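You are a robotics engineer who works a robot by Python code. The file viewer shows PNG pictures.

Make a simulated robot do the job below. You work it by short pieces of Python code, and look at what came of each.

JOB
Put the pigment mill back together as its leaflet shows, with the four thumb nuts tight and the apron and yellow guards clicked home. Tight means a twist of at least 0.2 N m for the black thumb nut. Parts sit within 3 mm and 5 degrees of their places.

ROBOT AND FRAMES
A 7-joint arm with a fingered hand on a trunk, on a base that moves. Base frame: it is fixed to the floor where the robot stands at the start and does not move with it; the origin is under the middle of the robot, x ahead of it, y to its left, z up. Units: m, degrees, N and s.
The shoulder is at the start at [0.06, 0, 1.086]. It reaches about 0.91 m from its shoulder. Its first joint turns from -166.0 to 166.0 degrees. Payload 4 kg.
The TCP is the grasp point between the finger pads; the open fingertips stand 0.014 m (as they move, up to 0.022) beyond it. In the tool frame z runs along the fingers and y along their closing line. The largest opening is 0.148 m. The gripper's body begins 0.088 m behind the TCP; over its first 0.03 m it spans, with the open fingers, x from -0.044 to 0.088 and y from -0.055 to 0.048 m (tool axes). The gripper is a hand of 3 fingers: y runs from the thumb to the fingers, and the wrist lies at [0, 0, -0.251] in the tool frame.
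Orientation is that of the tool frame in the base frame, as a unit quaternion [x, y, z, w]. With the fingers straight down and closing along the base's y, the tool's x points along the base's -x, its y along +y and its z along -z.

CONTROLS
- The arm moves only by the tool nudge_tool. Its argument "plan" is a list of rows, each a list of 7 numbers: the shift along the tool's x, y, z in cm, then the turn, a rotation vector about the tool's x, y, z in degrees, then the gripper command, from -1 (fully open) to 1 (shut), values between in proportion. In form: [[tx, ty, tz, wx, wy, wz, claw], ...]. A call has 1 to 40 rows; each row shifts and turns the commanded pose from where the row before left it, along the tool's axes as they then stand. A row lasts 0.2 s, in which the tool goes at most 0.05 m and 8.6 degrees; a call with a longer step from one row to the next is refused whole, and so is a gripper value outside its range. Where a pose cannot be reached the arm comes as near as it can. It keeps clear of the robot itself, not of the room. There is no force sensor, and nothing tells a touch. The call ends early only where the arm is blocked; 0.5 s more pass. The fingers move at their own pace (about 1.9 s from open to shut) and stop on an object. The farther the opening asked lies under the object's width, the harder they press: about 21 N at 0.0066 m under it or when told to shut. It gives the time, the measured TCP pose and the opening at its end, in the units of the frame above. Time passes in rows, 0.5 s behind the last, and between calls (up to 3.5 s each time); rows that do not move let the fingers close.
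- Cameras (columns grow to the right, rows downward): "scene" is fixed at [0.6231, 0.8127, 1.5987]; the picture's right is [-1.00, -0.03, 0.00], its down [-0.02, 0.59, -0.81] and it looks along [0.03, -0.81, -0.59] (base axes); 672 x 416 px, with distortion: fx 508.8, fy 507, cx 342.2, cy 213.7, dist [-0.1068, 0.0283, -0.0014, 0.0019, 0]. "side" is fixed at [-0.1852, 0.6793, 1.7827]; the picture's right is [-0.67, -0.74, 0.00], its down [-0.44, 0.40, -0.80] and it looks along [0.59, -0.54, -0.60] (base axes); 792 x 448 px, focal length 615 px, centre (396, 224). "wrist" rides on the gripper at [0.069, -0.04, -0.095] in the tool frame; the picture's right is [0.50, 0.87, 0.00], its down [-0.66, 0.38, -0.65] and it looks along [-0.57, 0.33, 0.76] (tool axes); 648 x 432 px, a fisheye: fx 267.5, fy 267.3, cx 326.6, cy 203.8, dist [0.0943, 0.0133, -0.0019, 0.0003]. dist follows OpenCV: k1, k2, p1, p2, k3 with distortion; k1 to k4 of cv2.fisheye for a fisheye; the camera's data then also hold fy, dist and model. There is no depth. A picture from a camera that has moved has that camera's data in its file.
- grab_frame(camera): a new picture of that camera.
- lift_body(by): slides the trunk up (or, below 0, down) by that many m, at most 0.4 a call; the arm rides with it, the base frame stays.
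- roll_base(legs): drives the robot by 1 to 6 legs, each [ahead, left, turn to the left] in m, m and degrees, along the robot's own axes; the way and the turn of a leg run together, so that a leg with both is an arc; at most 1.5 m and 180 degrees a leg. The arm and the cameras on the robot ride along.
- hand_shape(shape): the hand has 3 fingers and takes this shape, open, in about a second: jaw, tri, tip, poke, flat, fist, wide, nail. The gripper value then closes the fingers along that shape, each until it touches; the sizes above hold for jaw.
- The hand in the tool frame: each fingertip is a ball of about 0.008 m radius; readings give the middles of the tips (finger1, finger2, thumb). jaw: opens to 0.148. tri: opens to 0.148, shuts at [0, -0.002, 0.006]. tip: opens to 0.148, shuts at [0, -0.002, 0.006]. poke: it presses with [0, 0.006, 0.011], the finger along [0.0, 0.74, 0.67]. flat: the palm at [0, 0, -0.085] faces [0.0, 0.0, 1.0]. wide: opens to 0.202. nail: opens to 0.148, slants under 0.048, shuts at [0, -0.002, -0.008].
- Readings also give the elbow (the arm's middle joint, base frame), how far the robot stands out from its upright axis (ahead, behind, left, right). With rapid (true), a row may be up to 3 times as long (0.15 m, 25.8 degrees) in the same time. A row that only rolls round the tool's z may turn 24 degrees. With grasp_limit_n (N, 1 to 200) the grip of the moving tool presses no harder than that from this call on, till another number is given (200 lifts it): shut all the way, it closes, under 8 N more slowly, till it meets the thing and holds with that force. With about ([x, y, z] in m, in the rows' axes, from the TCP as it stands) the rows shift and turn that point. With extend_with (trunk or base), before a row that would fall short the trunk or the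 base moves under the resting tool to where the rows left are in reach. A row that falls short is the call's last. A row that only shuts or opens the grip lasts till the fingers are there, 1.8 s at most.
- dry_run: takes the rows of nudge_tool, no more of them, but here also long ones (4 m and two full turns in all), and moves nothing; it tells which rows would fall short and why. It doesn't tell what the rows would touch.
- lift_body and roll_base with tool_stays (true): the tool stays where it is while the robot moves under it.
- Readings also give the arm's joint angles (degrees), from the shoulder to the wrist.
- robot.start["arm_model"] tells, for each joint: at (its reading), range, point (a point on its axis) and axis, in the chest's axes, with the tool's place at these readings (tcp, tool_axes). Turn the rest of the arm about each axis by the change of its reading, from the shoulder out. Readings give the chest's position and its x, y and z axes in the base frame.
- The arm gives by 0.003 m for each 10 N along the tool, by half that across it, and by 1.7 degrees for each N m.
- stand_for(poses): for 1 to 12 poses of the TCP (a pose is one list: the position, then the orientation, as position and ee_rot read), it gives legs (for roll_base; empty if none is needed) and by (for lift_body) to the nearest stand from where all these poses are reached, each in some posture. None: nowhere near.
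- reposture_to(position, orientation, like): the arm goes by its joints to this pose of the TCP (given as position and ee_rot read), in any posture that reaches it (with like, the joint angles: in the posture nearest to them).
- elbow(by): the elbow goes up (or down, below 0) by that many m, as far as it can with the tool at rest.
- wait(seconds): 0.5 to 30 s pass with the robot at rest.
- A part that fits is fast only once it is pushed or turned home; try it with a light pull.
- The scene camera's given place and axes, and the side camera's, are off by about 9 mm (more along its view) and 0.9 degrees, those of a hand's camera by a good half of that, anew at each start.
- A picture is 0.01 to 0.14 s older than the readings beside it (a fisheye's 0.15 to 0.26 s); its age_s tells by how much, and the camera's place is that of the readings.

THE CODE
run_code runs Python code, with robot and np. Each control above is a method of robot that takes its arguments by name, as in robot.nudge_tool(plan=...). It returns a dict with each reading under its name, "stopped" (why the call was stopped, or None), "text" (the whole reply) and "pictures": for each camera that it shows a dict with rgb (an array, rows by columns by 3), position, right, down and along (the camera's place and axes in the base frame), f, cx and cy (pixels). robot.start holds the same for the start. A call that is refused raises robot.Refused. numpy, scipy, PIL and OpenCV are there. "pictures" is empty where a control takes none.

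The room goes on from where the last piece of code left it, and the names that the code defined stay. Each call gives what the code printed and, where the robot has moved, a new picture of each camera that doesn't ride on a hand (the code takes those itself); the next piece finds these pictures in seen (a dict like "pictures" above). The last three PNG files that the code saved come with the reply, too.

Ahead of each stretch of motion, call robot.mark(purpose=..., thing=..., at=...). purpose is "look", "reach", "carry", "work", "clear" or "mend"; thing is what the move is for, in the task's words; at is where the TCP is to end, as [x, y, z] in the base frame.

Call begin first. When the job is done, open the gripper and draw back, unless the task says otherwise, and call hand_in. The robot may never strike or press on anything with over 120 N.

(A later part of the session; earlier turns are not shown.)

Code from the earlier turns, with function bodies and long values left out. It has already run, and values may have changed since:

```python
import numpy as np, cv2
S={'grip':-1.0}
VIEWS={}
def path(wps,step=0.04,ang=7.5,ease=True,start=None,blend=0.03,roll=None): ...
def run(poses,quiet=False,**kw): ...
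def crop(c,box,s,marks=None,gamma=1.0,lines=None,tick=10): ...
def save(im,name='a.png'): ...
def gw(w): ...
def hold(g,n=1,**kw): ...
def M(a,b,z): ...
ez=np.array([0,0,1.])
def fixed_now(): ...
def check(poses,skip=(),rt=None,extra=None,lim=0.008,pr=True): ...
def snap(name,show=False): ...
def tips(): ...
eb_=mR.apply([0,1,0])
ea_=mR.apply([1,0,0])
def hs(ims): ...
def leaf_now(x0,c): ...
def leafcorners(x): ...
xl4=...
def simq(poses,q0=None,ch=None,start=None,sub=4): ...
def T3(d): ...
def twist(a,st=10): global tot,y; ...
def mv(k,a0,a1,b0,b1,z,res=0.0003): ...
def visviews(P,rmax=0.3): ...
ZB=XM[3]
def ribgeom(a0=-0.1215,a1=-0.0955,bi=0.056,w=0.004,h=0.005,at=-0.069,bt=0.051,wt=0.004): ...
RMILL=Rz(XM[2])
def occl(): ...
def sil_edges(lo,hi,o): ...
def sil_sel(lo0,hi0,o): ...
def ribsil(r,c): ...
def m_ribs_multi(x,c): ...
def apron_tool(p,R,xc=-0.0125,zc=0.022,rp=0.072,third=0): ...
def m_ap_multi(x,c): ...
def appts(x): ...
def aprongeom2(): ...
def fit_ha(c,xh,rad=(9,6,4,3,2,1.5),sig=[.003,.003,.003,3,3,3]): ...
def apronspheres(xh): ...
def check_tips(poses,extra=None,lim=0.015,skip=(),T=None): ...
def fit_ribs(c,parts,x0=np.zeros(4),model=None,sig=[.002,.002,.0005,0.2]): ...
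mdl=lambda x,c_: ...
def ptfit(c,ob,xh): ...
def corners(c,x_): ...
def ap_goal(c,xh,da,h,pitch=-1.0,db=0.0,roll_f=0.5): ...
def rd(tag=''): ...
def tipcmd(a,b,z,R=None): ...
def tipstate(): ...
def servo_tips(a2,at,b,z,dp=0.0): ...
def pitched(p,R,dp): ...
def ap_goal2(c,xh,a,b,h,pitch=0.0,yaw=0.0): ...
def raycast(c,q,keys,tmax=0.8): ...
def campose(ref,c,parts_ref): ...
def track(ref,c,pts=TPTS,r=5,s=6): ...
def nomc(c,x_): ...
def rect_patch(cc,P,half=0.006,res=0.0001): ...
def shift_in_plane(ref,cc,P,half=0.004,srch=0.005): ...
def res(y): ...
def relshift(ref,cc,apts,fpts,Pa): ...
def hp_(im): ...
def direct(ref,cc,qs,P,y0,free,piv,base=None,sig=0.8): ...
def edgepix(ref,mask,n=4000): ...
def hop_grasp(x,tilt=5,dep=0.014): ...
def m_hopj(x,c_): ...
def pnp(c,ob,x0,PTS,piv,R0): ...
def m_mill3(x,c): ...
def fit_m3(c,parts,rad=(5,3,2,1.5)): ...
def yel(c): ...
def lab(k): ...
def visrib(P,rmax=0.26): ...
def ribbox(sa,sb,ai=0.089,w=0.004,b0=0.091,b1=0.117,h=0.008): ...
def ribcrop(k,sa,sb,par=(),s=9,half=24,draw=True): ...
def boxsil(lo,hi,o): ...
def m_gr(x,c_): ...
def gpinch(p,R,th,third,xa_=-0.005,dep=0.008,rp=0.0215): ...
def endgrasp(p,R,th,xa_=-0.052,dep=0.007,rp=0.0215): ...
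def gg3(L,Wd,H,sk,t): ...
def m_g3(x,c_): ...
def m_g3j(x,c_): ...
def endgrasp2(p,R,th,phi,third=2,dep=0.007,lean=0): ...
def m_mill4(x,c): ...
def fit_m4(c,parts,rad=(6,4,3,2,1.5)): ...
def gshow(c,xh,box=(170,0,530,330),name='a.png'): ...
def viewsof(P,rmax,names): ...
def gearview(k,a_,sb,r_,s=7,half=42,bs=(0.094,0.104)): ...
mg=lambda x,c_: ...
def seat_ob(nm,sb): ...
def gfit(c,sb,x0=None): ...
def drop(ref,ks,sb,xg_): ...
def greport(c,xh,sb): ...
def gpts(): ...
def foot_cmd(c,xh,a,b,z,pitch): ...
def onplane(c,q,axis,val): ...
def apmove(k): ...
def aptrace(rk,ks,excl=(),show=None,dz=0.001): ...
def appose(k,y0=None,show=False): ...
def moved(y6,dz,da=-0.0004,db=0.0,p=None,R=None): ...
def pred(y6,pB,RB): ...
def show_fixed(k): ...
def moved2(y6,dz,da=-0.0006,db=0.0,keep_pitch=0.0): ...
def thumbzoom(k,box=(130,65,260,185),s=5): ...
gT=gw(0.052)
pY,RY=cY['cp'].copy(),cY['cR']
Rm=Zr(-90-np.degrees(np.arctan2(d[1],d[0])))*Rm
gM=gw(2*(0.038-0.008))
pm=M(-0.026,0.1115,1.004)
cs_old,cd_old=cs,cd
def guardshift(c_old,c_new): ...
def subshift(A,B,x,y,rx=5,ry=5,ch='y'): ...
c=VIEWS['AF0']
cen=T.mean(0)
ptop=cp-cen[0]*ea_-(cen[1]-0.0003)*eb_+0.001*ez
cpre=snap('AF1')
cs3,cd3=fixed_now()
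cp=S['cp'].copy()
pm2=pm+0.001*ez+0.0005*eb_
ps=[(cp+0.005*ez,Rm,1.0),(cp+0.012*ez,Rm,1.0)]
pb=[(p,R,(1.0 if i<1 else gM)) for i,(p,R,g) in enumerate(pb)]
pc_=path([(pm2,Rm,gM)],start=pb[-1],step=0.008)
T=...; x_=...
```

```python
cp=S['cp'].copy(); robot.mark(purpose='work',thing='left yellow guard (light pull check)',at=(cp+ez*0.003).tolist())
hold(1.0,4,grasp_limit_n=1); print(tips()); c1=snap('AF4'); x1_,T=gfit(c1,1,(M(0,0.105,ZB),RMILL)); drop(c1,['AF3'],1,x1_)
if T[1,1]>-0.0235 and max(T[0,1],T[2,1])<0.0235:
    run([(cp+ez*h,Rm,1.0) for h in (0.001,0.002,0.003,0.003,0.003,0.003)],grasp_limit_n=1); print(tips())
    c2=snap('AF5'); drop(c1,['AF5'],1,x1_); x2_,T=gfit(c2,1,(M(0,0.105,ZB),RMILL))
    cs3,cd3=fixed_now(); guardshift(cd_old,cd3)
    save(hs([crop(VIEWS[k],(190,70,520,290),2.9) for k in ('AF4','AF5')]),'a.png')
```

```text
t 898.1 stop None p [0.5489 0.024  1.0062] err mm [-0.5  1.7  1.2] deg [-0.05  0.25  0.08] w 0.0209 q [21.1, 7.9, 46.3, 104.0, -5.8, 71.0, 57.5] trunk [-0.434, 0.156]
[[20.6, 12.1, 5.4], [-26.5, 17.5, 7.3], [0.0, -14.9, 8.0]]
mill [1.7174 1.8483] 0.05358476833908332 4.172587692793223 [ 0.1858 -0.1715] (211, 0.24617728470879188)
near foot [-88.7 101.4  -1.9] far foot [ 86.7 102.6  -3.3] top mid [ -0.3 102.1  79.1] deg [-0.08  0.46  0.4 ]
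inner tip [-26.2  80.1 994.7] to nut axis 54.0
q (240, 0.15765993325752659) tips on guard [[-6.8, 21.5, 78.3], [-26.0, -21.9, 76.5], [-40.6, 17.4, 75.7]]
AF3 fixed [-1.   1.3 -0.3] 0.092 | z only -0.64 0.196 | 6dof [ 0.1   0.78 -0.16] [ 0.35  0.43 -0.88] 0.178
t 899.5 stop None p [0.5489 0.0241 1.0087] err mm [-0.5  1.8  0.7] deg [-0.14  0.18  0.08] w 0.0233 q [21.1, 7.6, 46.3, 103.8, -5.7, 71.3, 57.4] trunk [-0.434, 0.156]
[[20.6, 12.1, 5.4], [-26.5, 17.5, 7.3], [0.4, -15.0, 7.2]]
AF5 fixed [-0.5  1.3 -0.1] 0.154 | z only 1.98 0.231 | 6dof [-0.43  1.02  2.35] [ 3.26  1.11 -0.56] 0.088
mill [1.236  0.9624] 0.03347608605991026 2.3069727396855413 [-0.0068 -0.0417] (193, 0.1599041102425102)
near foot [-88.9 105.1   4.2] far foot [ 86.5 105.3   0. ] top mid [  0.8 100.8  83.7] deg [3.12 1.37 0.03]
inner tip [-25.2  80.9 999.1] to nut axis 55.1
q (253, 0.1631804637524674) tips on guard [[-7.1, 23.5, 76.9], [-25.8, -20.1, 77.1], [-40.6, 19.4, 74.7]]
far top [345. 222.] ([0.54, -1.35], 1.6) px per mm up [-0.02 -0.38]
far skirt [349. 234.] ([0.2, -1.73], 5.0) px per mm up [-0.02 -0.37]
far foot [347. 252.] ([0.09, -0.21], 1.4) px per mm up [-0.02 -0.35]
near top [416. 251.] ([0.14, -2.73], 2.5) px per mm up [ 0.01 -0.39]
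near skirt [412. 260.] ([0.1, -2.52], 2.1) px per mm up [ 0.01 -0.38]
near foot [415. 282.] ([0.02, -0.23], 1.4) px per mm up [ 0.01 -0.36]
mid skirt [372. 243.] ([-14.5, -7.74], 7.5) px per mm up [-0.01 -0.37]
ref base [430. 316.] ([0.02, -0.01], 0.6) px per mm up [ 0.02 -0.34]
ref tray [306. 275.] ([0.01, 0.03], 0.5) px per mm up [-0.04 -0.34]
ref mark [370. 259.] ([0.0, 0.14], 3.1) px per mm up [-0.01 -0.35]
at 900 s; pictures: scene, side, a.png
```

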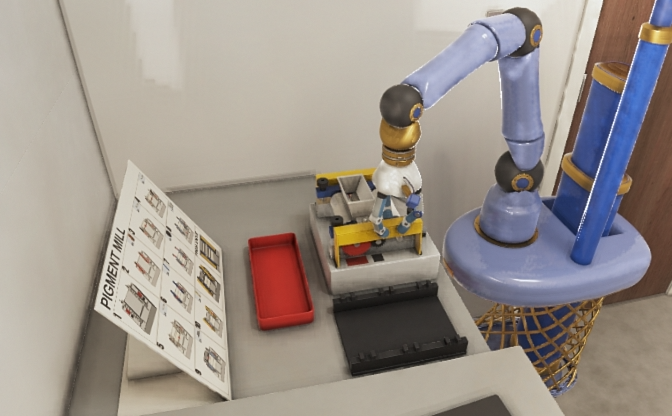

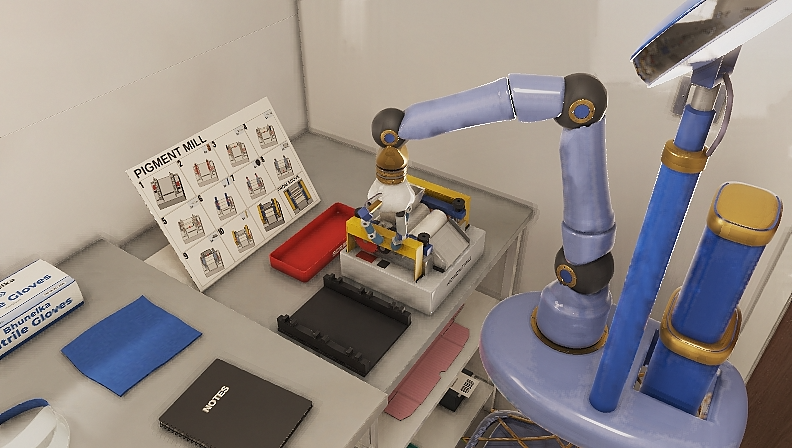

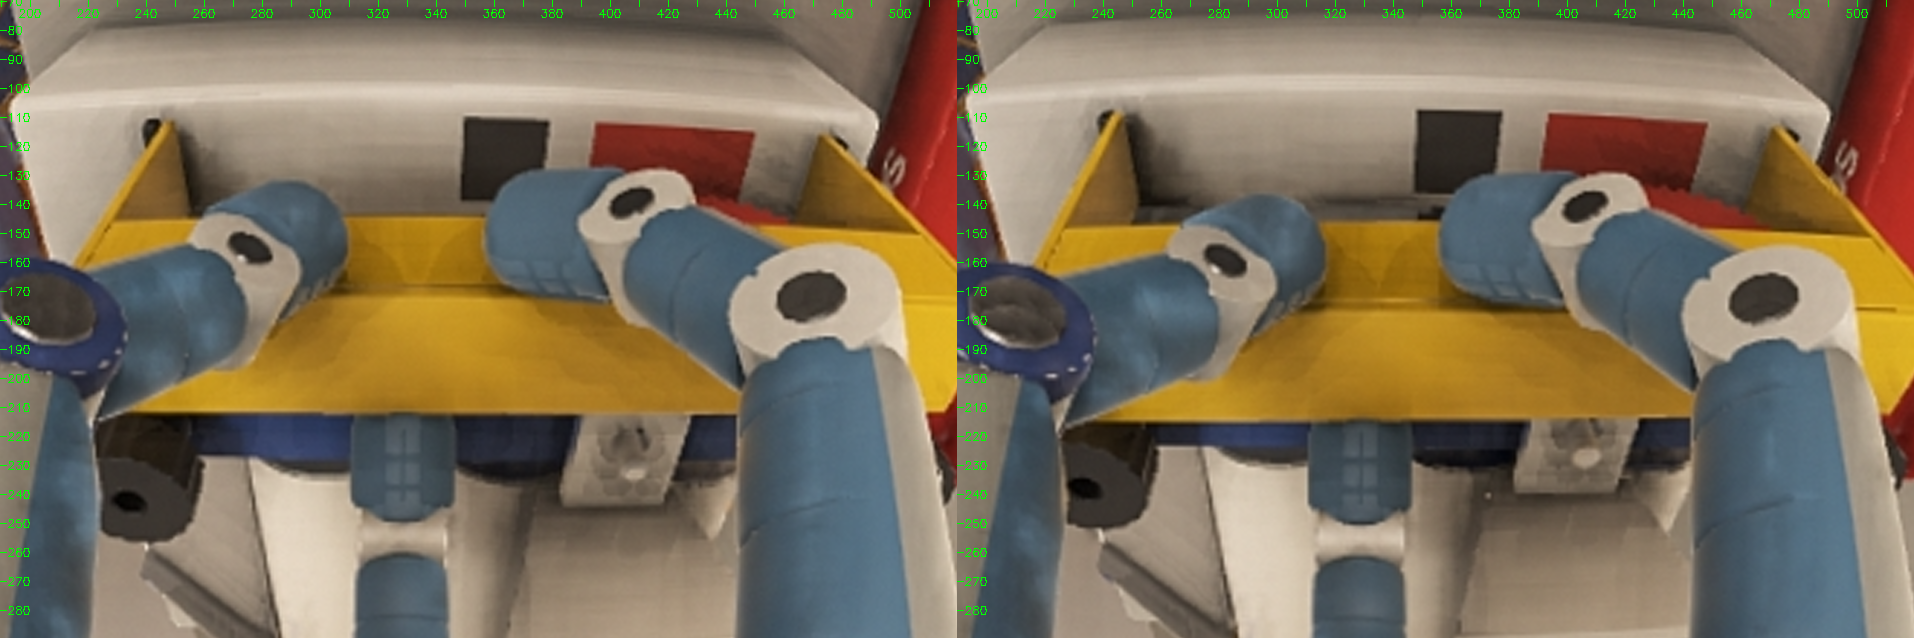

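```python
robot.mark(purpose='mend',thing='left yellow guard (set down and let go)',at=cp.tolist())
gM2=gw(2*(0.036-0.008))
run([(cp+0.0015*ez,Rm,1.0),(cp,Rm,1.0),(cp,Rm,1.0),(cp,Rm,gM2),(cp,Rm,gM2)],grasp_limit_n=1); print(tips())
c=snap('AF6'); x_,T=gfit(VIEWS['AF3'],1,(M(0,0.105,ZB),RMILL)); drop(VIEWS['AF3'],['AF6'],1,x_)
cs3,cd3=fixed_now(); guardshift(cd_old,cd3); guardshift(cs_old,cs3)
save(hs([crop(VIEWS[k],(190,70,520,290),2.9) for k in ('AF3','AF6')]),'a.png')
```

```text
t 901.2 stop None p [0.5498 0.0231 1.0048] err mm [ 0.4  0.8 -0.2] deg [-0.14  0.18  0.08] w 0.0567 q [21.0, 7.9, 46.2, 104.1, -5.9, 70.7, 57.5] trunk [-0.434, 0.156]
[[30.6, 18.4, 6.6], [-30.7, 18.2, 5.9], [-0.2, -36.3, 5.7]]
mill [0.4183 2.3825] 0.047288278162980535 1.472176897259591 [-0.2719  0.1087] (216, 0.22268113047972726)
near foot [-88.1 104.    1.4] far foot [ 87.3 103.5   1.1] top mid [ -0.3 103.4  82.9] deg [ 0.21  0.09 -0.15]
inner tip [-26.2  72.  998. ] to nut axis 53.9
q (186, 0.21615789389732068) tips on guard [[6.8, 27.0, 76.8], [-25.8, -31.6, 76.3], [-58.6, 25.9, 77.9]]
AF6 fixed [ 0.4  0.7 -0.1] 0.07 | z only 1.12 0.1 | 6dof [-0.43  0.14  1.01] [ 0.02 -0.15  0.61] 0.072
far top [345. 222.] ([0.11, -0.46], 2.3) px per mm up [-0.02 -0.38]
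far skirt [349. 234.] ([-0.29, -0.38], 2.3) px per mm up [-0.02 -0.37]
far foot [347. 252.] ([-0.13, -0.09], 1.2) px per mm up [-0.02 -0.35]
near top [416. 251.] ([-0.17, 0.3], 9.3) px per mm up [ 0.01 -0.39]
near skirt [412. 260.] ([0.15, -0.24], 4.9) px per mm up [ 0.01 -0.38]
near foot [415. 282.] ([0.13, -0.16], 0.7) px per mm up [ 0.01 -0.36]
mid skirt [372. 243.] ([12.63, 5.26], 6.9) px per mm up [-0.01 -0.37]
ref base [430. 316.] ([0.02, -0.02], 0.6) px per mm up [ 0.02 -0.34]
ref tray [306. 275.] ([-0.02, 0.01], 0.4) px per mm up [-0.04 -0.34]
ref mark [370. 259.] ([-0.08, 0.16], 3.6) px per mm up [-0.01 -0.35]
far top [337. 236.] ([0.34, 0.65], 2.3) px per mm up [-0.01 -0.41]
far skirt [341. 246.] ([0.08, -0.23], 1.3) px per mm up [-0.  -0.4]
far foot [338. 267.] ([0.08, -0.3], 0.9) px per mm up [-0.01 -0.37]
near top [423. 224.] ([1.56, 6.3], 25.6) px per mm up [ 0.04 -0.4 ]
near skirt [419. 235.] ([2.27, 2.03], 35.6) px per mm up [ 0.04 -0.39]
near foot [420. 255.] ([0.24, -0.59], 0.7) px per mm up [ 0.04 -0.37]
mid skirt [371. 242.] ([-7.12, 0.63], 14.3) px per mm up [ 0.01 -0.39]
ref base [437. 278.] ([-0.06, -0.0], 0.6) px per mm up [ 0.05 -0.34]
ref tray [317. 312.] ([0.06, 0.16], 0.7) px per mm up [-0.02 -0.36]
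ref mark [364. 261.] ([0.07, 0.23], 3.5) px per mm up [ 0.01 -0.37]
at 901 s; pictures: scene, side, a.png
```

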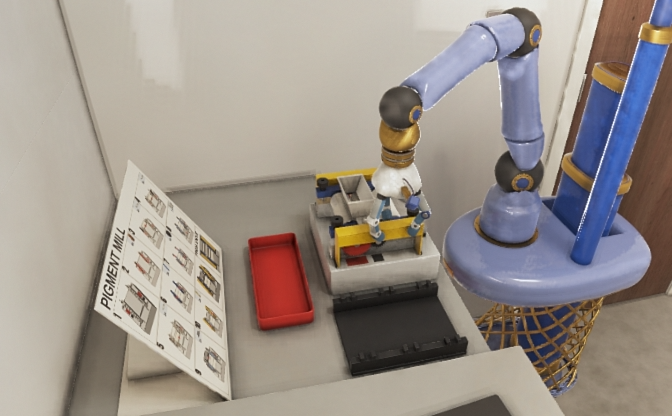

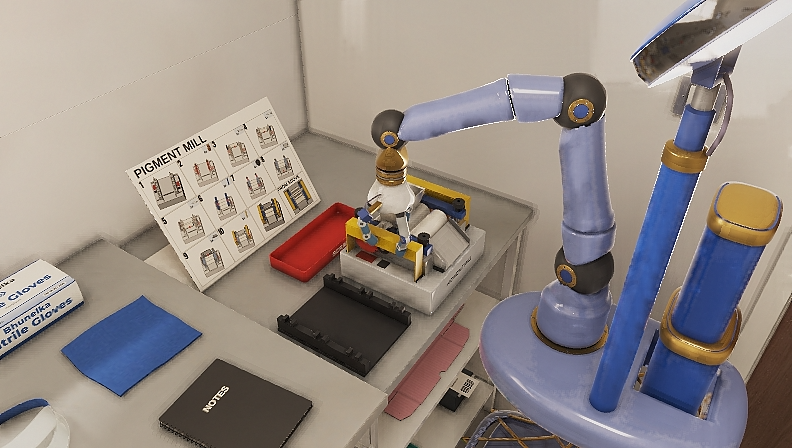

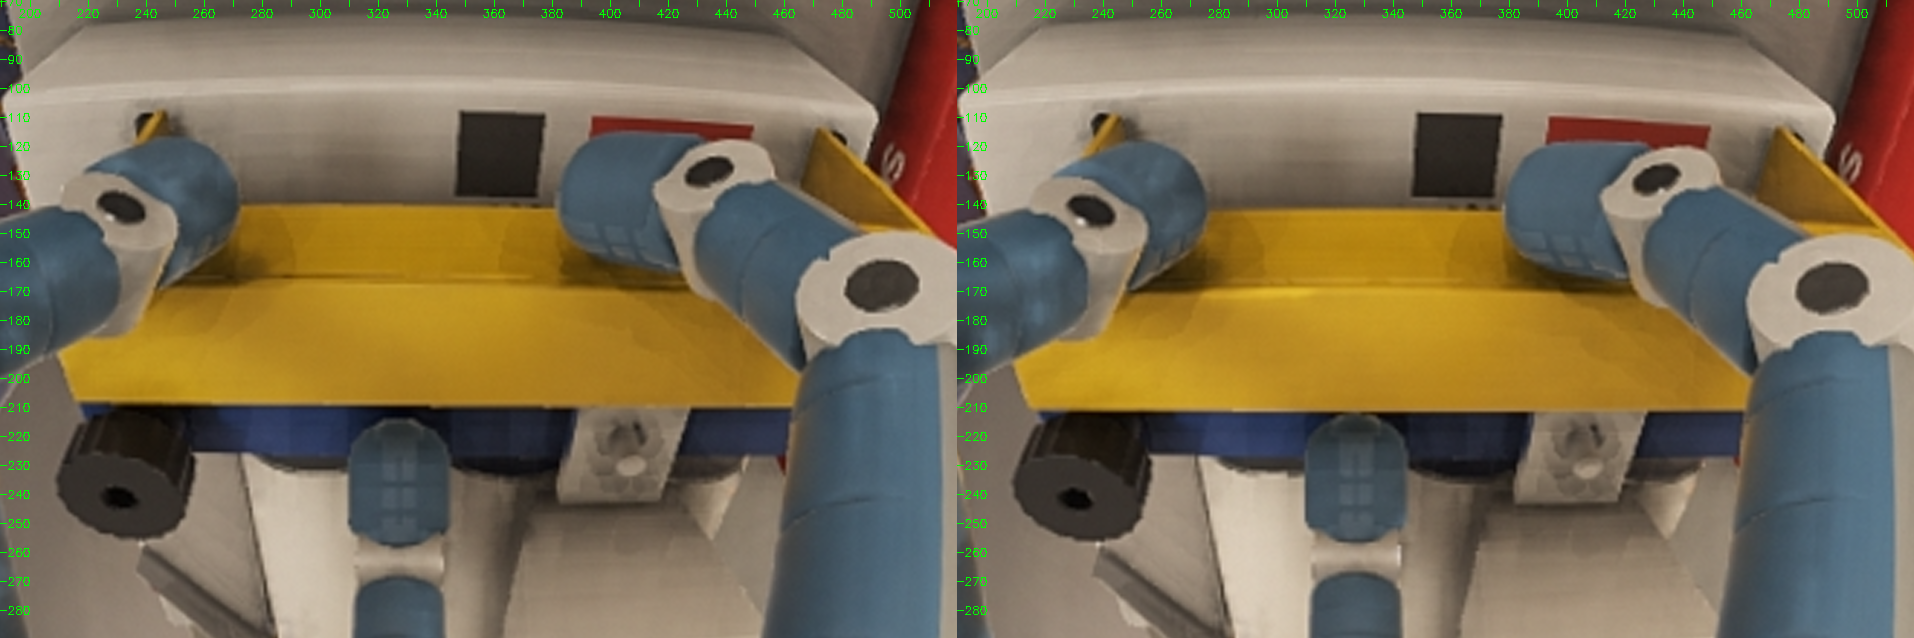

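```python
cp=S['cp'].copy(); ptop2=VIEWS['AF1']['cp'].copy()-0.0008*eb_-0.001*ea_; cq=pm+0.018*ez
ps=[(cp+0.006*ez,Rm,gM2),(cp+0.014*ez,Rm,gM2),(cq+0.004*ez,Rm,gM2),(cq+0.007*ez,Rm,1.0),(cq+0.007*ez-0.003*eb_+0.002*ea_,Rm,1.0),(cq+0.007*ez-0.005*eb_+0.007*ea_,Rm,1.0)]
ps+=path([(ptop2+0.005*ez-0.003*ea_,Rm,1.0),(ptop2-0.001*ez,Rm,1.0)],start=ps[-1],step=0.007,blend=0.006)
robot.mark(purpose='mend',thing='left yellow guard (reach its top to press it home)',at=ptop2.tolist())
run(ps+[ps[-1]]*3,grasp_limit_n=200); rd()
cpre=snap('AG1'); x_,T=gfit(cpre,1,(M(0,0.105,ZB+0.001),RMILL)); print(T.mean(0))
if S['r']['width']<0.004 and abs(T[:,1].mean())<0.003 and 0.089<T[:,2].mean()<0.095:
    cp=S['cp'].copy(); dn=(T[:,2].mean()-0.0932)+0.0087+(S['cp'][2]-S['p'][2]-0.0009); print(dn)
    robot.mark(purpose='work',thing='left yellow guard (press home)',at=(S['p']-0.005*ez).tolist())
    run([(cp-ez*h*dn,Rm,1.0) for h in (0.3,0.6,0.85,1,1,1,1)]); rd()
    snap('AG2'); drop(cpre,['AG2'],1,x_); cs3,cd3=fixed_now(); guardshift(cd_old,cd3)
```

```text
t 904.5 stop None p [0.5775 0.0224 1.022 ] err mm [1.2 0.3 0. ] deg [-0.14  0.18  0.08] w 0.0 q [20.0, 11.7, 44.8, 97.3, -8.4, 74.7, 57.1] trunk [-0.434, 0.156]
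 defl [ 1.3 -0.   0. ] tips [[1.5, 98.5, 1014.6], [-5.1, 109.0, 1015.9]] f2 [-5.3, 3.4, 7.4]
mill [1.0093 1.799 ] 0.14888754313338265 2.3153392111684843 [-0.3502 -0.036 ] (288, 0.24781182174122904)
near foot [-88.2 103.6   1.7] far foot [ 87.2 104.5   1.6] top mid [ -0.4 103.7  83.3] deg [0.22 0.05 0.29]
inner tip [   0.6   96.4 1013. ] to nut axis 83.4
q (285, 0.16074588013616992) tips on guard [[8.3, 3.7, 91.8], [1.0, -7.2, 90.9], [-5.5, 3.3, 92.2]]
[ 0.0013 -0.0001  0.0916]
0.006235570986636544
t 906.0 stop None p [0.5769 0.0224 1.0171] err mm [0.6 0.3 1.3] deg [-0.23  0.11  0.08] w 0.0 q [19.9, 11.7, 44.7, 98.1, -8.6, 73.9, 57.3] trunk [-0.434, 0.156]
 defl [0.7 0.1 1.3] tips [[1.1, 100.2, 1011.4], [-4.8, 108.0, 1012.4]] f2 [-3.9, 2.8, 5.7]
AG2 fixed [ 0.1  0.5 -0.7] 0.053 | z only -0.72 0.053 | 6dof [ 0.18 -0.47 -0.96] [-0.26 -0.36  0.18] 0.048
far top [345. 222.] ([-0.07, -0.01], 1.2) px per mm up [-0.02 -0.38]
far skirt [349. 234.] ([-0.02, 0.05], 2.1) px per mm up [-0.02 -0.37]
far foot [347. 252.] ([0.08, 0.04], 1.4) px per mm up [-0.02 -0.35]
near top [416. 251.] ([-0.07, 0.08], 2.0) px per mm up [ 0.01 -0.39]
near skirt [412. 260.] ([-0.2, -0.07], 2.1) px per mm up [ 0.01 -0.38]
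near foot [415. 282.] ([0.03, 0.13], 0.9) px per mm up [ 0.01 -0.36]
mid skirt [372. 243.] ([0.05, 0.07], 1.3) px per mm up [-0.01 -0.37]
ref base [430. 316.] ([0.01, -0.01], 0.7) px per mm up [ 0.02 -0.34]
ref tray [306. 275.] ([-0.0, 0.01], 0.5) px per mm up [-0.04 -0.34]
ref mark [370. 259.] ([-0.03, 0.01], 0.9) px per mm up [-0.01 -0.35]
at 906 s; pictures: scene, side
```

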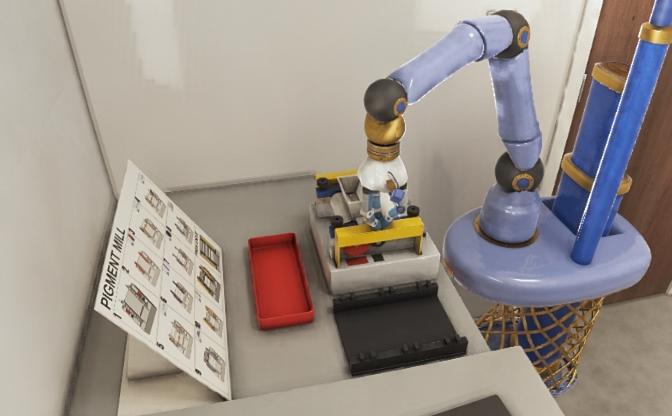

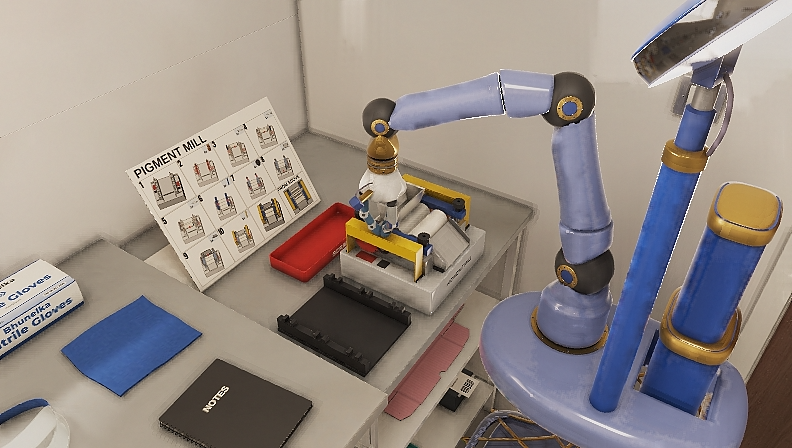

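```python
cp=S['cp'].copy()
run([(cp-ez*h,Rm,1.0) for h in (0.001,0.002,0.002,0.002,0.002)]); rd(); snap('AG3')
xr,_=gfit(VIEWS['AF2'],1,(M(0,0.105,ZB),RMILL)); drop(VIEWS['AF2'],['AF1','AG1','AG2','AG3'],1,xr)
save(hs([crop(VIEWS[k],(165,75,495,200),2.9) for k in ('AF2','AG3')]),'a.png')
```

```text
t 907.1 stop None p [0.5771 0.0223 1.0169] err mm [0.8 0.2 3.1] deg [-0.23  0.11  0.08] w 0.0 q [19.8, 11.8, 44.7, 98.0, -8.7, 73.9, 57.4] trunk [-0.434, 0.156]
 defl [ 0.9 -0.   3.1] tips [[1.2, 100.0, 1011.2], [-4.6, 107.9, 1012.2]] f2 [-3.9, 2.8, 5.7]
mill [1.3162 2.3878] 0.09515814320778049 2.1367927722581945 [-0.3027 -0.0034] (291, 0.2541077667690458)
near foot [-88.4 103.8   0.5] far foot [ 87.  103.8  -0.1] top mid [ -0.4 103.4  81.9] deg [ 0.27  0.17 -0.02]
inner tip [   0.8   96.3 1009.9] to nut axis 83.6
q (289, 0.1476450814058783) tips on guard [[5.2, 1.3, 90.0], [1.2, -7.1, 89.2], [-4.8, 0.9, 89.1]]
AF1 fixed [ 0.  -0.1 -0.2] 0.065 | z only 1.48 0.08 | 6dof [ 0.19 -0.07  1.28] [0.1  0.04 0.16] 0.071
AG1 fixed [ 0.3 -0.5  0.5] 0.051 | z only 0.54 0.071 | 6dof [-0.34  0.39  0.95] [0.2  0.29 0.26] 0.051
AG2 fixed [ 0.3 -0.1 -0.2] 0.051 | z only 0.13 0.068 | 6dof [-0.08  0.02  0.09] [0.09 0.   0.38] 0.046
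AG3 fixed [ 0.4  0.1 -1.1] 0.053 | z only 0.15 0.068 | 6dof [-0.04 -0.03  0.16] [ 0.03 -0.11  0.42] 0.049
at 907 s; pictures: scene, side, a.png
```

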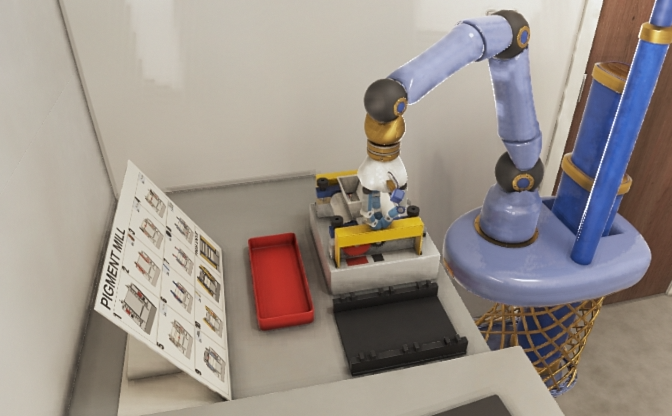

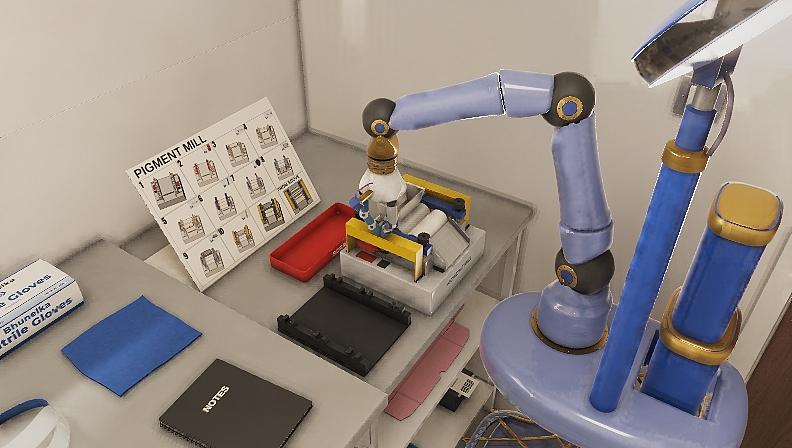

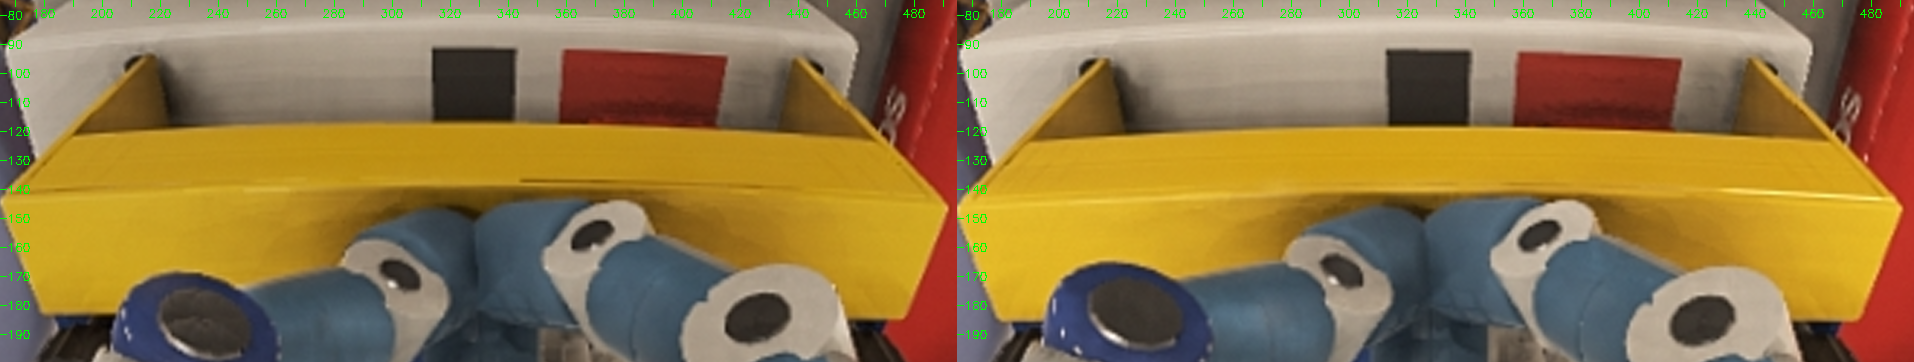

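```python
cp=S['cp'].copy(); pY2=pY-0.0008*ea_
ps=[(cp+0.003*ez,Rm,1.0),(cp+0.008*ez,Rm,1.0),(cp+0.016*ez,Rm,1.0)]
pb=path([(cp+0.024*ez-0.012*ea_,Rm,1.0),(pY2+0.036*ez,RY,gT),(pY2+0.022*ez,RY,gT)],start=ps[-1],step=0.016,ang=7.5,blend=0.012); pb=[(p,R,(1.0 if i<2 else gT)) for i,(p,R,g) in enumerate(pb)]
pc_=path([(pY2-0.001*ez,RY,gT)],start=pb[-1],step=0.011)+[(pY2-0.001*ez,RY,gT),(pY2+0.0014*ez,RY,gT)]
print(len(pb)); check(pb[3:]+pc_,lim=0.009); check(pb[:4],rt=0.02,lim=0.009); Q,E,e=simq(ps+pb+pc_); print(e,np.round(Q[-1]))
robot.mark(purpose='reach',thing='left yellow guard (light pull check)',at=pY2.tolist())
run(ps+pb+pc_+[pc_[-1]]*3,grasp_limit_n=200); print(tips())
c0=snap('AH0'); x_,T=gfit(VIEWS['AE0'],1); drop(VIEWS['AE0'],['AH0'],1,x_); gfit(c0,1)
save(hs([crop(VIEWS[k],(200,40,460,290),3.6) for k in ('AE0','AH0')]),'a.png')
```

```text
8
clearance mm {'barLs': (2.8, 8), 'NFL': (7.0, 6), 'gL': (5.5, 7), 'gL_a': (8.3, 7)}
clearance mm {}
6.626930868728568e-07 [ 22.  -9.  42. 118.   5.  63.  11.]
t 911.2 stop None p [0.5095 0.0019 1.0037] err mm [ 1.8  1.8 -1.2] deg [-0.12  0.36  0.09] w 0.0503 q [25.2, -9.1, 44.3, 117.5, 5.2, 63.4, 10.3] trunk [-0.434, 0.156]
[[29.1, 16.9, 6.2], [-30.0, 17.2, 5.2], [-0.2, -34.1, 6.2]]
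mill [-0.9656  1.0014] -0.010223011037980512 2.642597810367468 [0.0641 0.1356] (244, 0.2335678371130991)
near foot [-87.7 104.4   0.6] far foot [ 87.7 106.2   1.7] top mid [ -0.5 105.8  82.8] deg [-0.36 -0.38  0.56]
inner tip [-50.5  74.3 997.5] to nut axis 29.5
q (245, 0.13460998019533146) tips on guard [[-56.1, 27.3, 75.7], [-50.3, -31.0, 75.9], [-103.5, -7.0, 71.3]]
AH0 fixed [ 0.7  0.6 -1.1] 0.085 | z only 0.25 0.05 | 6dof [-0.05 -0.11 -0.08] [0.02 0.14 0.09] 0.039
mill [-0.1105  1.3552] -0.006434482355900828 1.7107834083541626 [0.0383 0.1691] (244, 0.23394081235269337)
near foot [-87.7 104.4   0.4] far foot [ 87.7 106.3   1.2] top mid [ -0.4 105.7  82.5] deg [-0.23 -0.27  0.63]
inner tip [-49.7  73.7 999.9] to nut axis 30.3
q (245, 0.1227231219714706) tips on guard [[-56.9, 27.2, 77.4], [-49.8, -31.4, 78.6], [-103.8, -7.8, 72.3]]
at 911 s; pictures: scene, side, a.png
```

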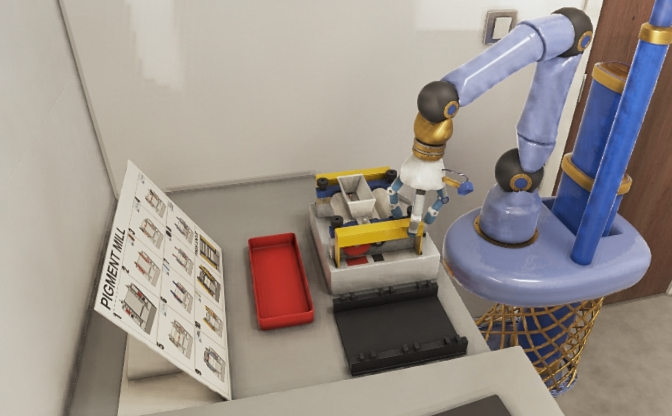

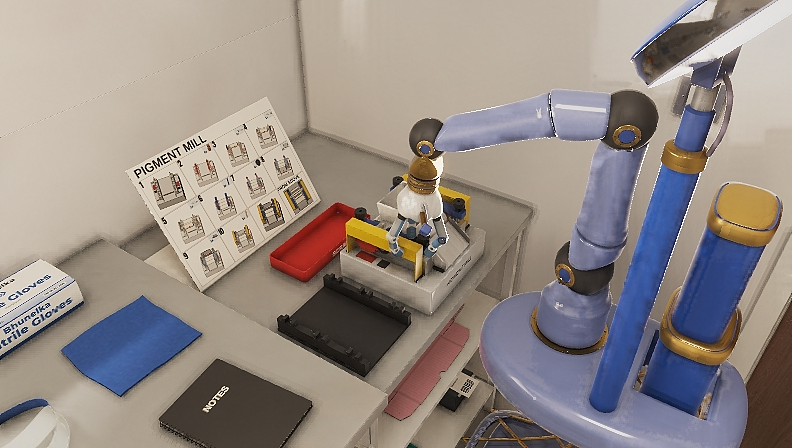

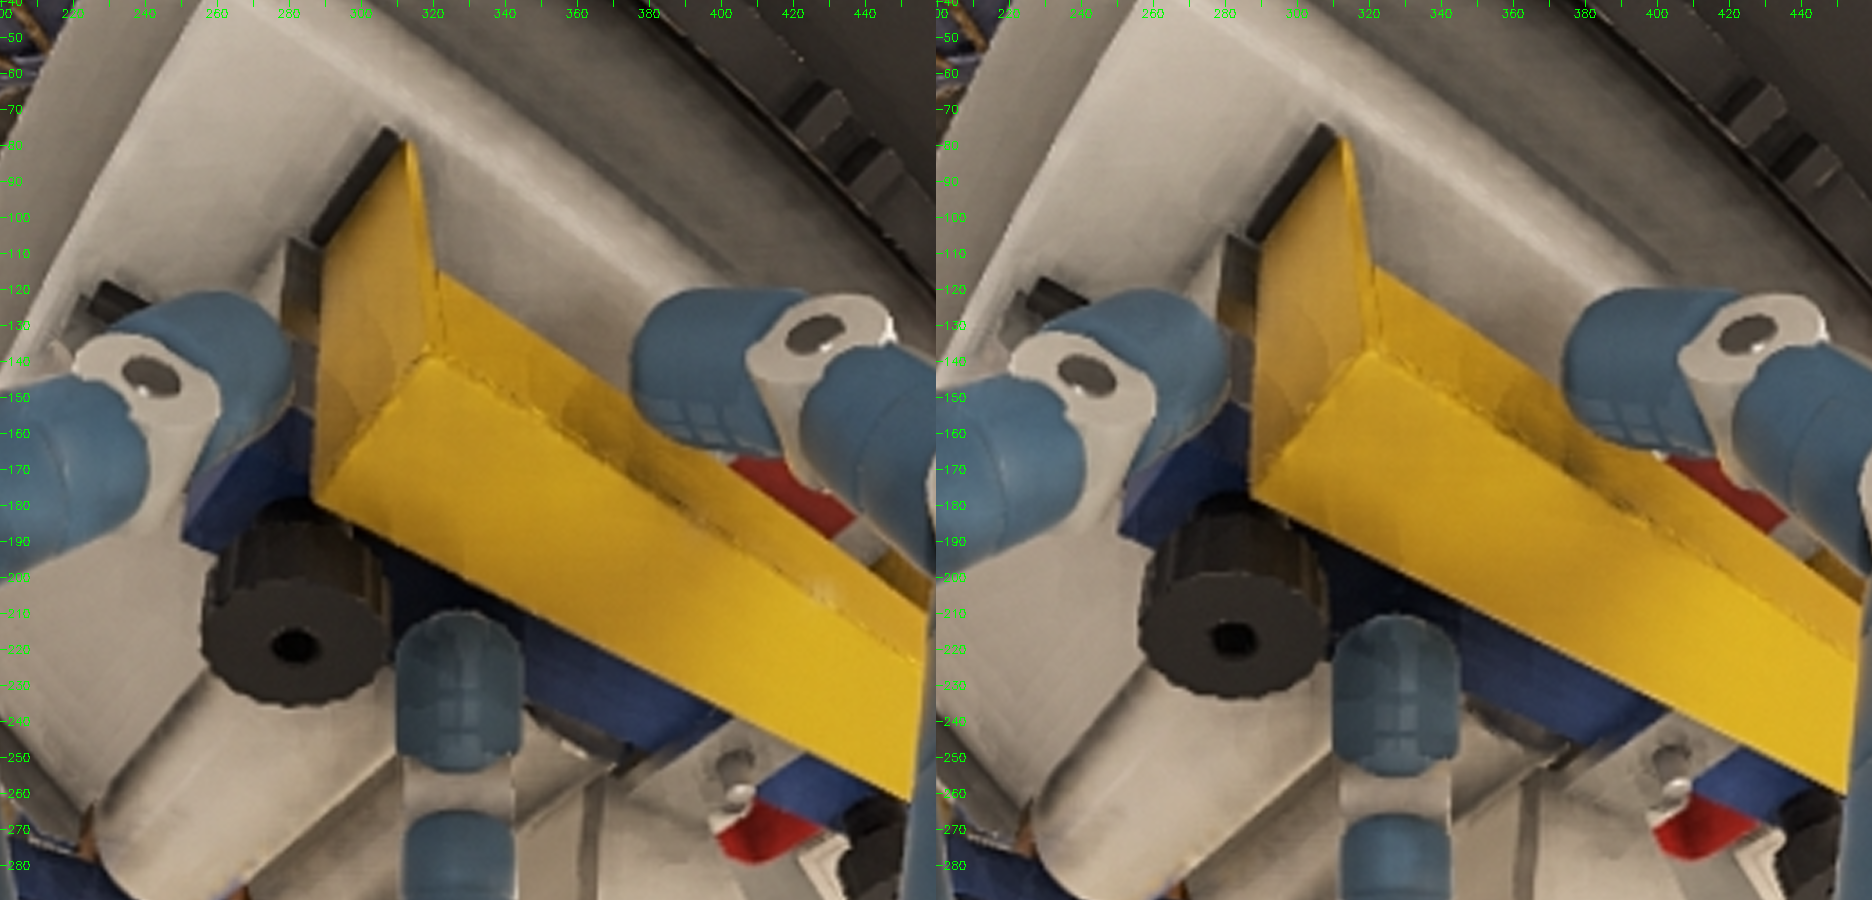

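```python
cp,cR=S['cp'].copy(),S['cR']; robot.mark(purpose='work',thing='left yellow guard (light pull check)',at=(cp+ez*0.0025).tolist())
hold(1.0,3,grasp_limit_n=1); print(tips()); c1=snap('AH1'); xr,_=gfit(VIEWS['AE1'],1); drop(VIEWS['AE1'],('AH1',),1,xr)
run([(cp+ez*h,cR,1.0) for h in (0.0008,0.0016,0.0025,0.0025,0.0025,0.0025)],grasp_limit_n=1); print(tips())
c2=snap('AH2'); x1_,T=gfit(c1,1); drop(c1,('AH2',),1,x1_); gfit(c2,1)
cs3,cd3=fixed_now(); guardshift(cd_old,cd3)
save(hs([crop(VIEWS[k],(200,40,460,290),3.6) for k in ('AH1','AH2')]),'a.png')
```

```text
t 912.7 stop None p [0.5095 0.0018 1.0036] err mm [ 1.8  1.7 -1.3] deg [-0.12  0.36  0.09] w 0.032 q [25.2, -9.1, 44.3, 117.5, 5.2, 63.4, 10.3] trunk [-0.434, 0.156]
[[22.6, 13.4, 5.3], [-18.6, 11.4, 5.6], [0.3, -24.4, 5.9]]
mill [-1.3724  0.8861] 0.029394921641468286 2.547942632707172 [0.0597 0.1597] (242, 0.22220709384732507)
near foot [-87.5 104.2   0.2] far foot [ 87.9 105.5   0.9] top mid [ -0.1 105.7  82.2] deg [-0.58 -0.25  0.43]
inner tip [-57.7  83.5 997.4] to nut axis 23.9
q (172, 0.15915317879406482) tips on guard [[-60.8, 19.0, 76.8], [-57.8, -21.7, 76.3], [-93.4, -6.5, 72.1]]
AH1 fixed [ 1.1  1.  -0.6] 0.092 | z only -0.14 0.048 | 6dof [-0.03  0.07  0.01] [-0.12 -0.06  0.25] 0.041
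t 914.0 stop None p [0.5085 0.0021 1.0054] err mm [ 0.8  2.  -2. ] deg [-0.22  0.42  0.09] w 0.0321 q [25.1, -9.2, 44.2, 117.2, 5.3, 63.8, 10.3] trunk [-0.434, 0.156]
[[22.3, 11.3, 5.8], [-20.2, 10.7, 5.8], [0.3, -24.4, 5.9]]
mill [-0.0937  1.4277] 0.024869693707909035 1.75791248231949 [0.0388 0.172 ] (238, 0.20438749072022297)
near foot [-87.5 104.2   0.1] far foot [ 87.9 106.    0.7] top mid [ -0.1 105.6  82.1] deg [-0.31 -0.2   0.56]
inner tip [-56.9  84.1 998.7] to nut axis 24.9
q (177, 0.1362643187918671) tips on guard [[-59.9, 20.3, 78.2], [-57.0, -20.8, 77.8], [-94.6, -6.3, 73.7]]
AH2 fixed [-0.1 -0.3 -0.2] 0.08 | z only 0.24 0.037 | 6dof [-0.07  0.28  0.32] [0.15 0.06 0.01] 0.035
mill [-0.2212  1.4558] 0.0522847250986026 1.8269411564672715 [0.0244 0.1541] (241, 0.2225670826210424)
near foot [-87.6 104.2   0.5] far foot [ 87.8 106.1   1. ] top mid [ -0.1 105.7  82.4] deg [-0.33 -0.16  0.61]
inner tip [ -57.4   82.8 1000.4] to nut axis 23.9
q (171, 0.14711622645049569) tips on guard [[-62.0, 20.1, 79.1], [-57.6, -22.2, 79.2], [-94.6, -5.9, 75.4]]
far top [345. 222.] ([-0.11, 0.06], 0.7) px per mm up [-0.02 -0.38]
far skirt [349. 234.] ([-0.16, -0.01], 1.7) px per mm up [-0.02 -0.37]
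far foot [347. 252.] ([-0.07, 0.02], 0.8) px per mm up [-0.02 -0.35]
near top [416. 251.] ([-0.59, -0.26], 13.9) px per mm up [ 0.01 -0.39]
near skirt [412. 260.] ([0.16, 0.15], 3.4) px per mm up [ 0.01 -0.38]
near foot [415. 282.] ([0.08, -0.12], 0.6) px per mm up [ 0.01 -0.36]
mid skirt [372. 243.] ([0.01, 0.01], 0.9) px per mm up [-0.01 -0.37]
ref base [430. 316.] ([0.03, -0.04], 0.7) px per mm up [ 0.02 -0.34]
ref tray [306. 275.] ([0.0, 0.02], 0.5) px per mm up [-0.04 -0.34]
ref mark [370. 259.] ([-0.0, 0.01], 0.5) px per mm up [-0.01 -0.35]
at 914 s; pictures: scene, side, a.png
```

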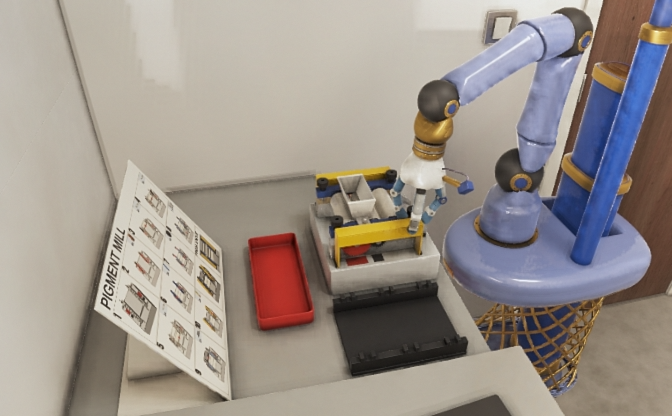

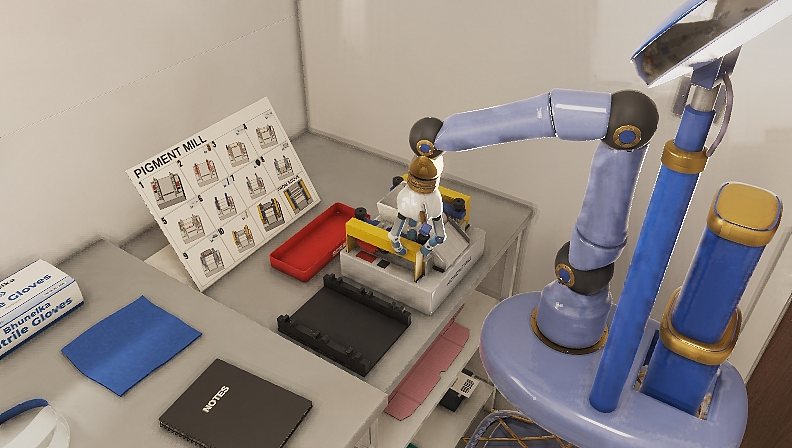

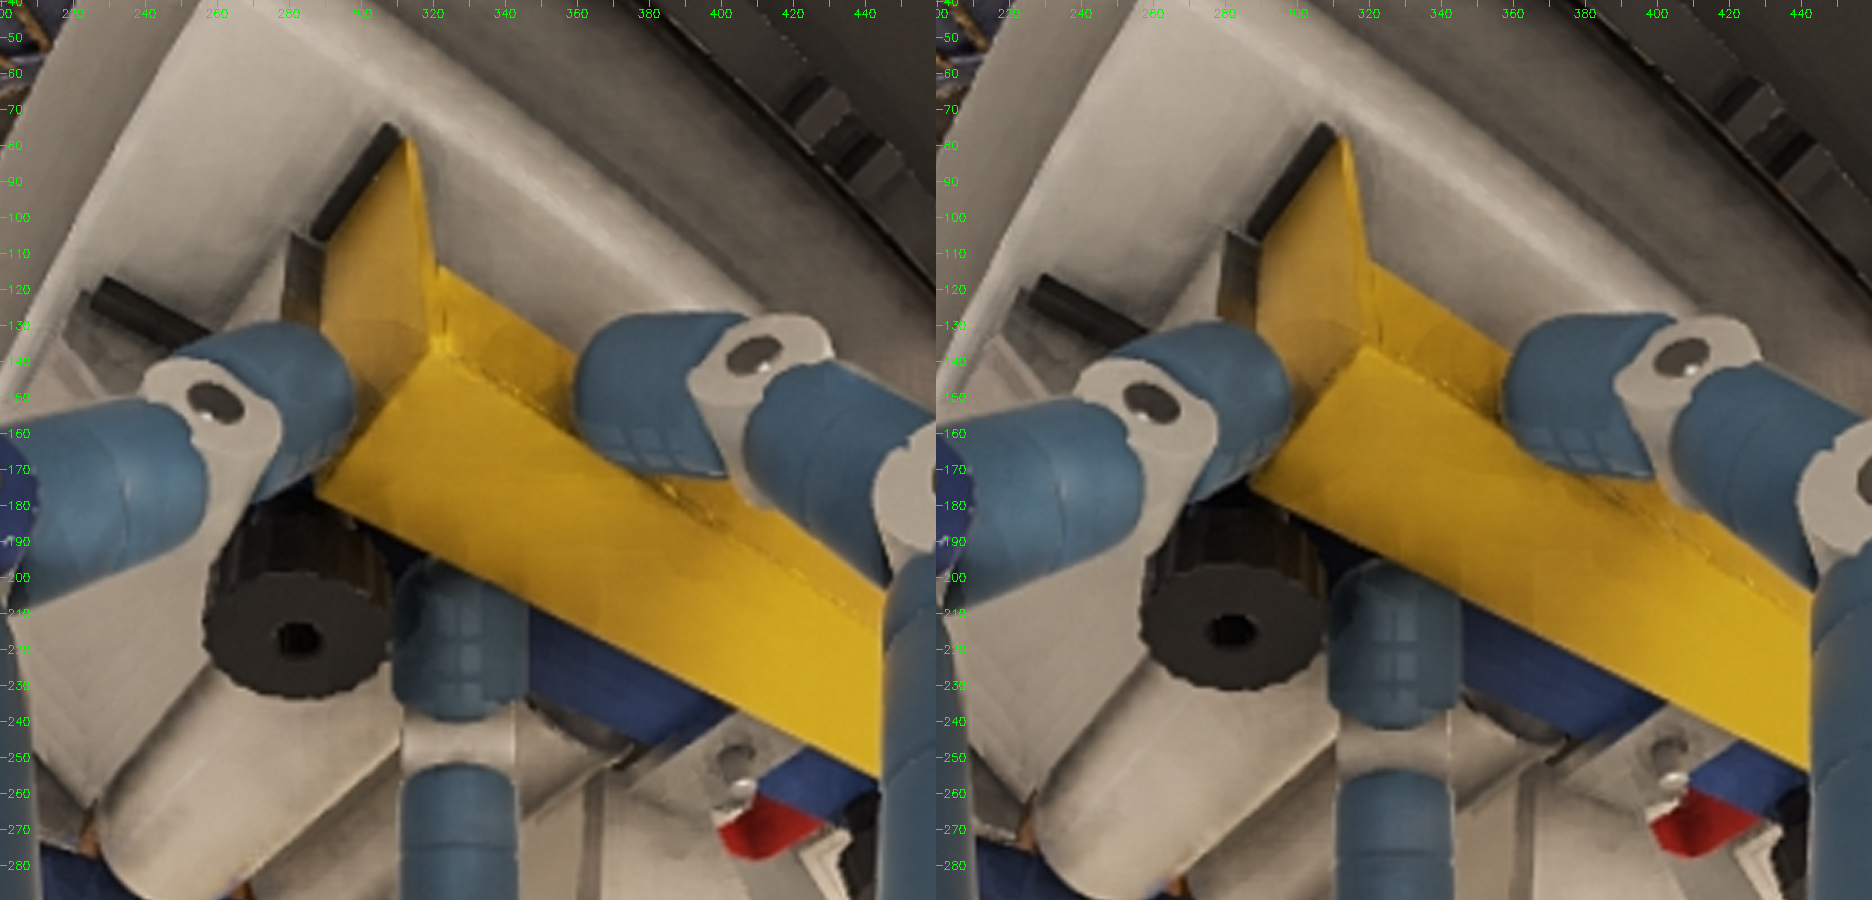

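```python
cp,cR=S['cp'].copy(),S['cR']; robot.mark(purpose='clear',thing='left yellow guard',at=(cp+0.05*ez).tolist())
run([(cp,cR,gT),(cp,cR,gT)],grasp_limit_n=1); print(tips()); c=snap('AH3'); x_,_=gfit(VIEWS['AH0'],1); drop(VIEWS['AH0'],['AH3'],1,x_)
xl5=leaf_now(xl4,c); print(leafcorners(xl5))
```

```text
t 915.4 stop None p [0.5085 0.0021 1.0057] err mm [ 0.8  2.  -1.7] deg [-0.12  0.36  0.09] w 0.0507 q [25.1, -9.3, 44.2, 117.2, 5.3, 63.8, 10.3] trunk [-0.434, 0.156]
[[29.2, 17.0, 6.1], [-29.2, 17.3, 5.9], [0.5, -33.9, 6.2]]
mill [-0.1105  1.3552] -0.006434482355900828 1.7107834083541626 [0.0383 0.1691] (244, 0.23394081235269337)
near foot [-87.7 104.4   0.4] far foot [ 87.7 106.3   1.2] top mid [ -0.4 105.7  82.5] deg [-0.23 -0.27  0.63]
inner tip [-49.7  73.7 999.9] to nut axis 30.3
q (245, 0.1227231219714706) tips on guard [[-56.9, 27.2, 77.4], [-49.8, -31.4, 78.6], [-103.8, -7.8, 72.3]]
AH3 fixed [-0.3  0.   0.1] 0.085 | z only 0.03 0.052 | 6dof [0.07 0.14 0.24] [ 0.01 -0.02  0.  ] 0.049
leaf [ 0.8853 -0.1111 -0.6004] (644, 0.28515062641948546)
[[0.8875, 0.0994], [0.883, -0.3215], [1.075, -0.3236]]
at 915 s; pictures: scene, side, a.png
```

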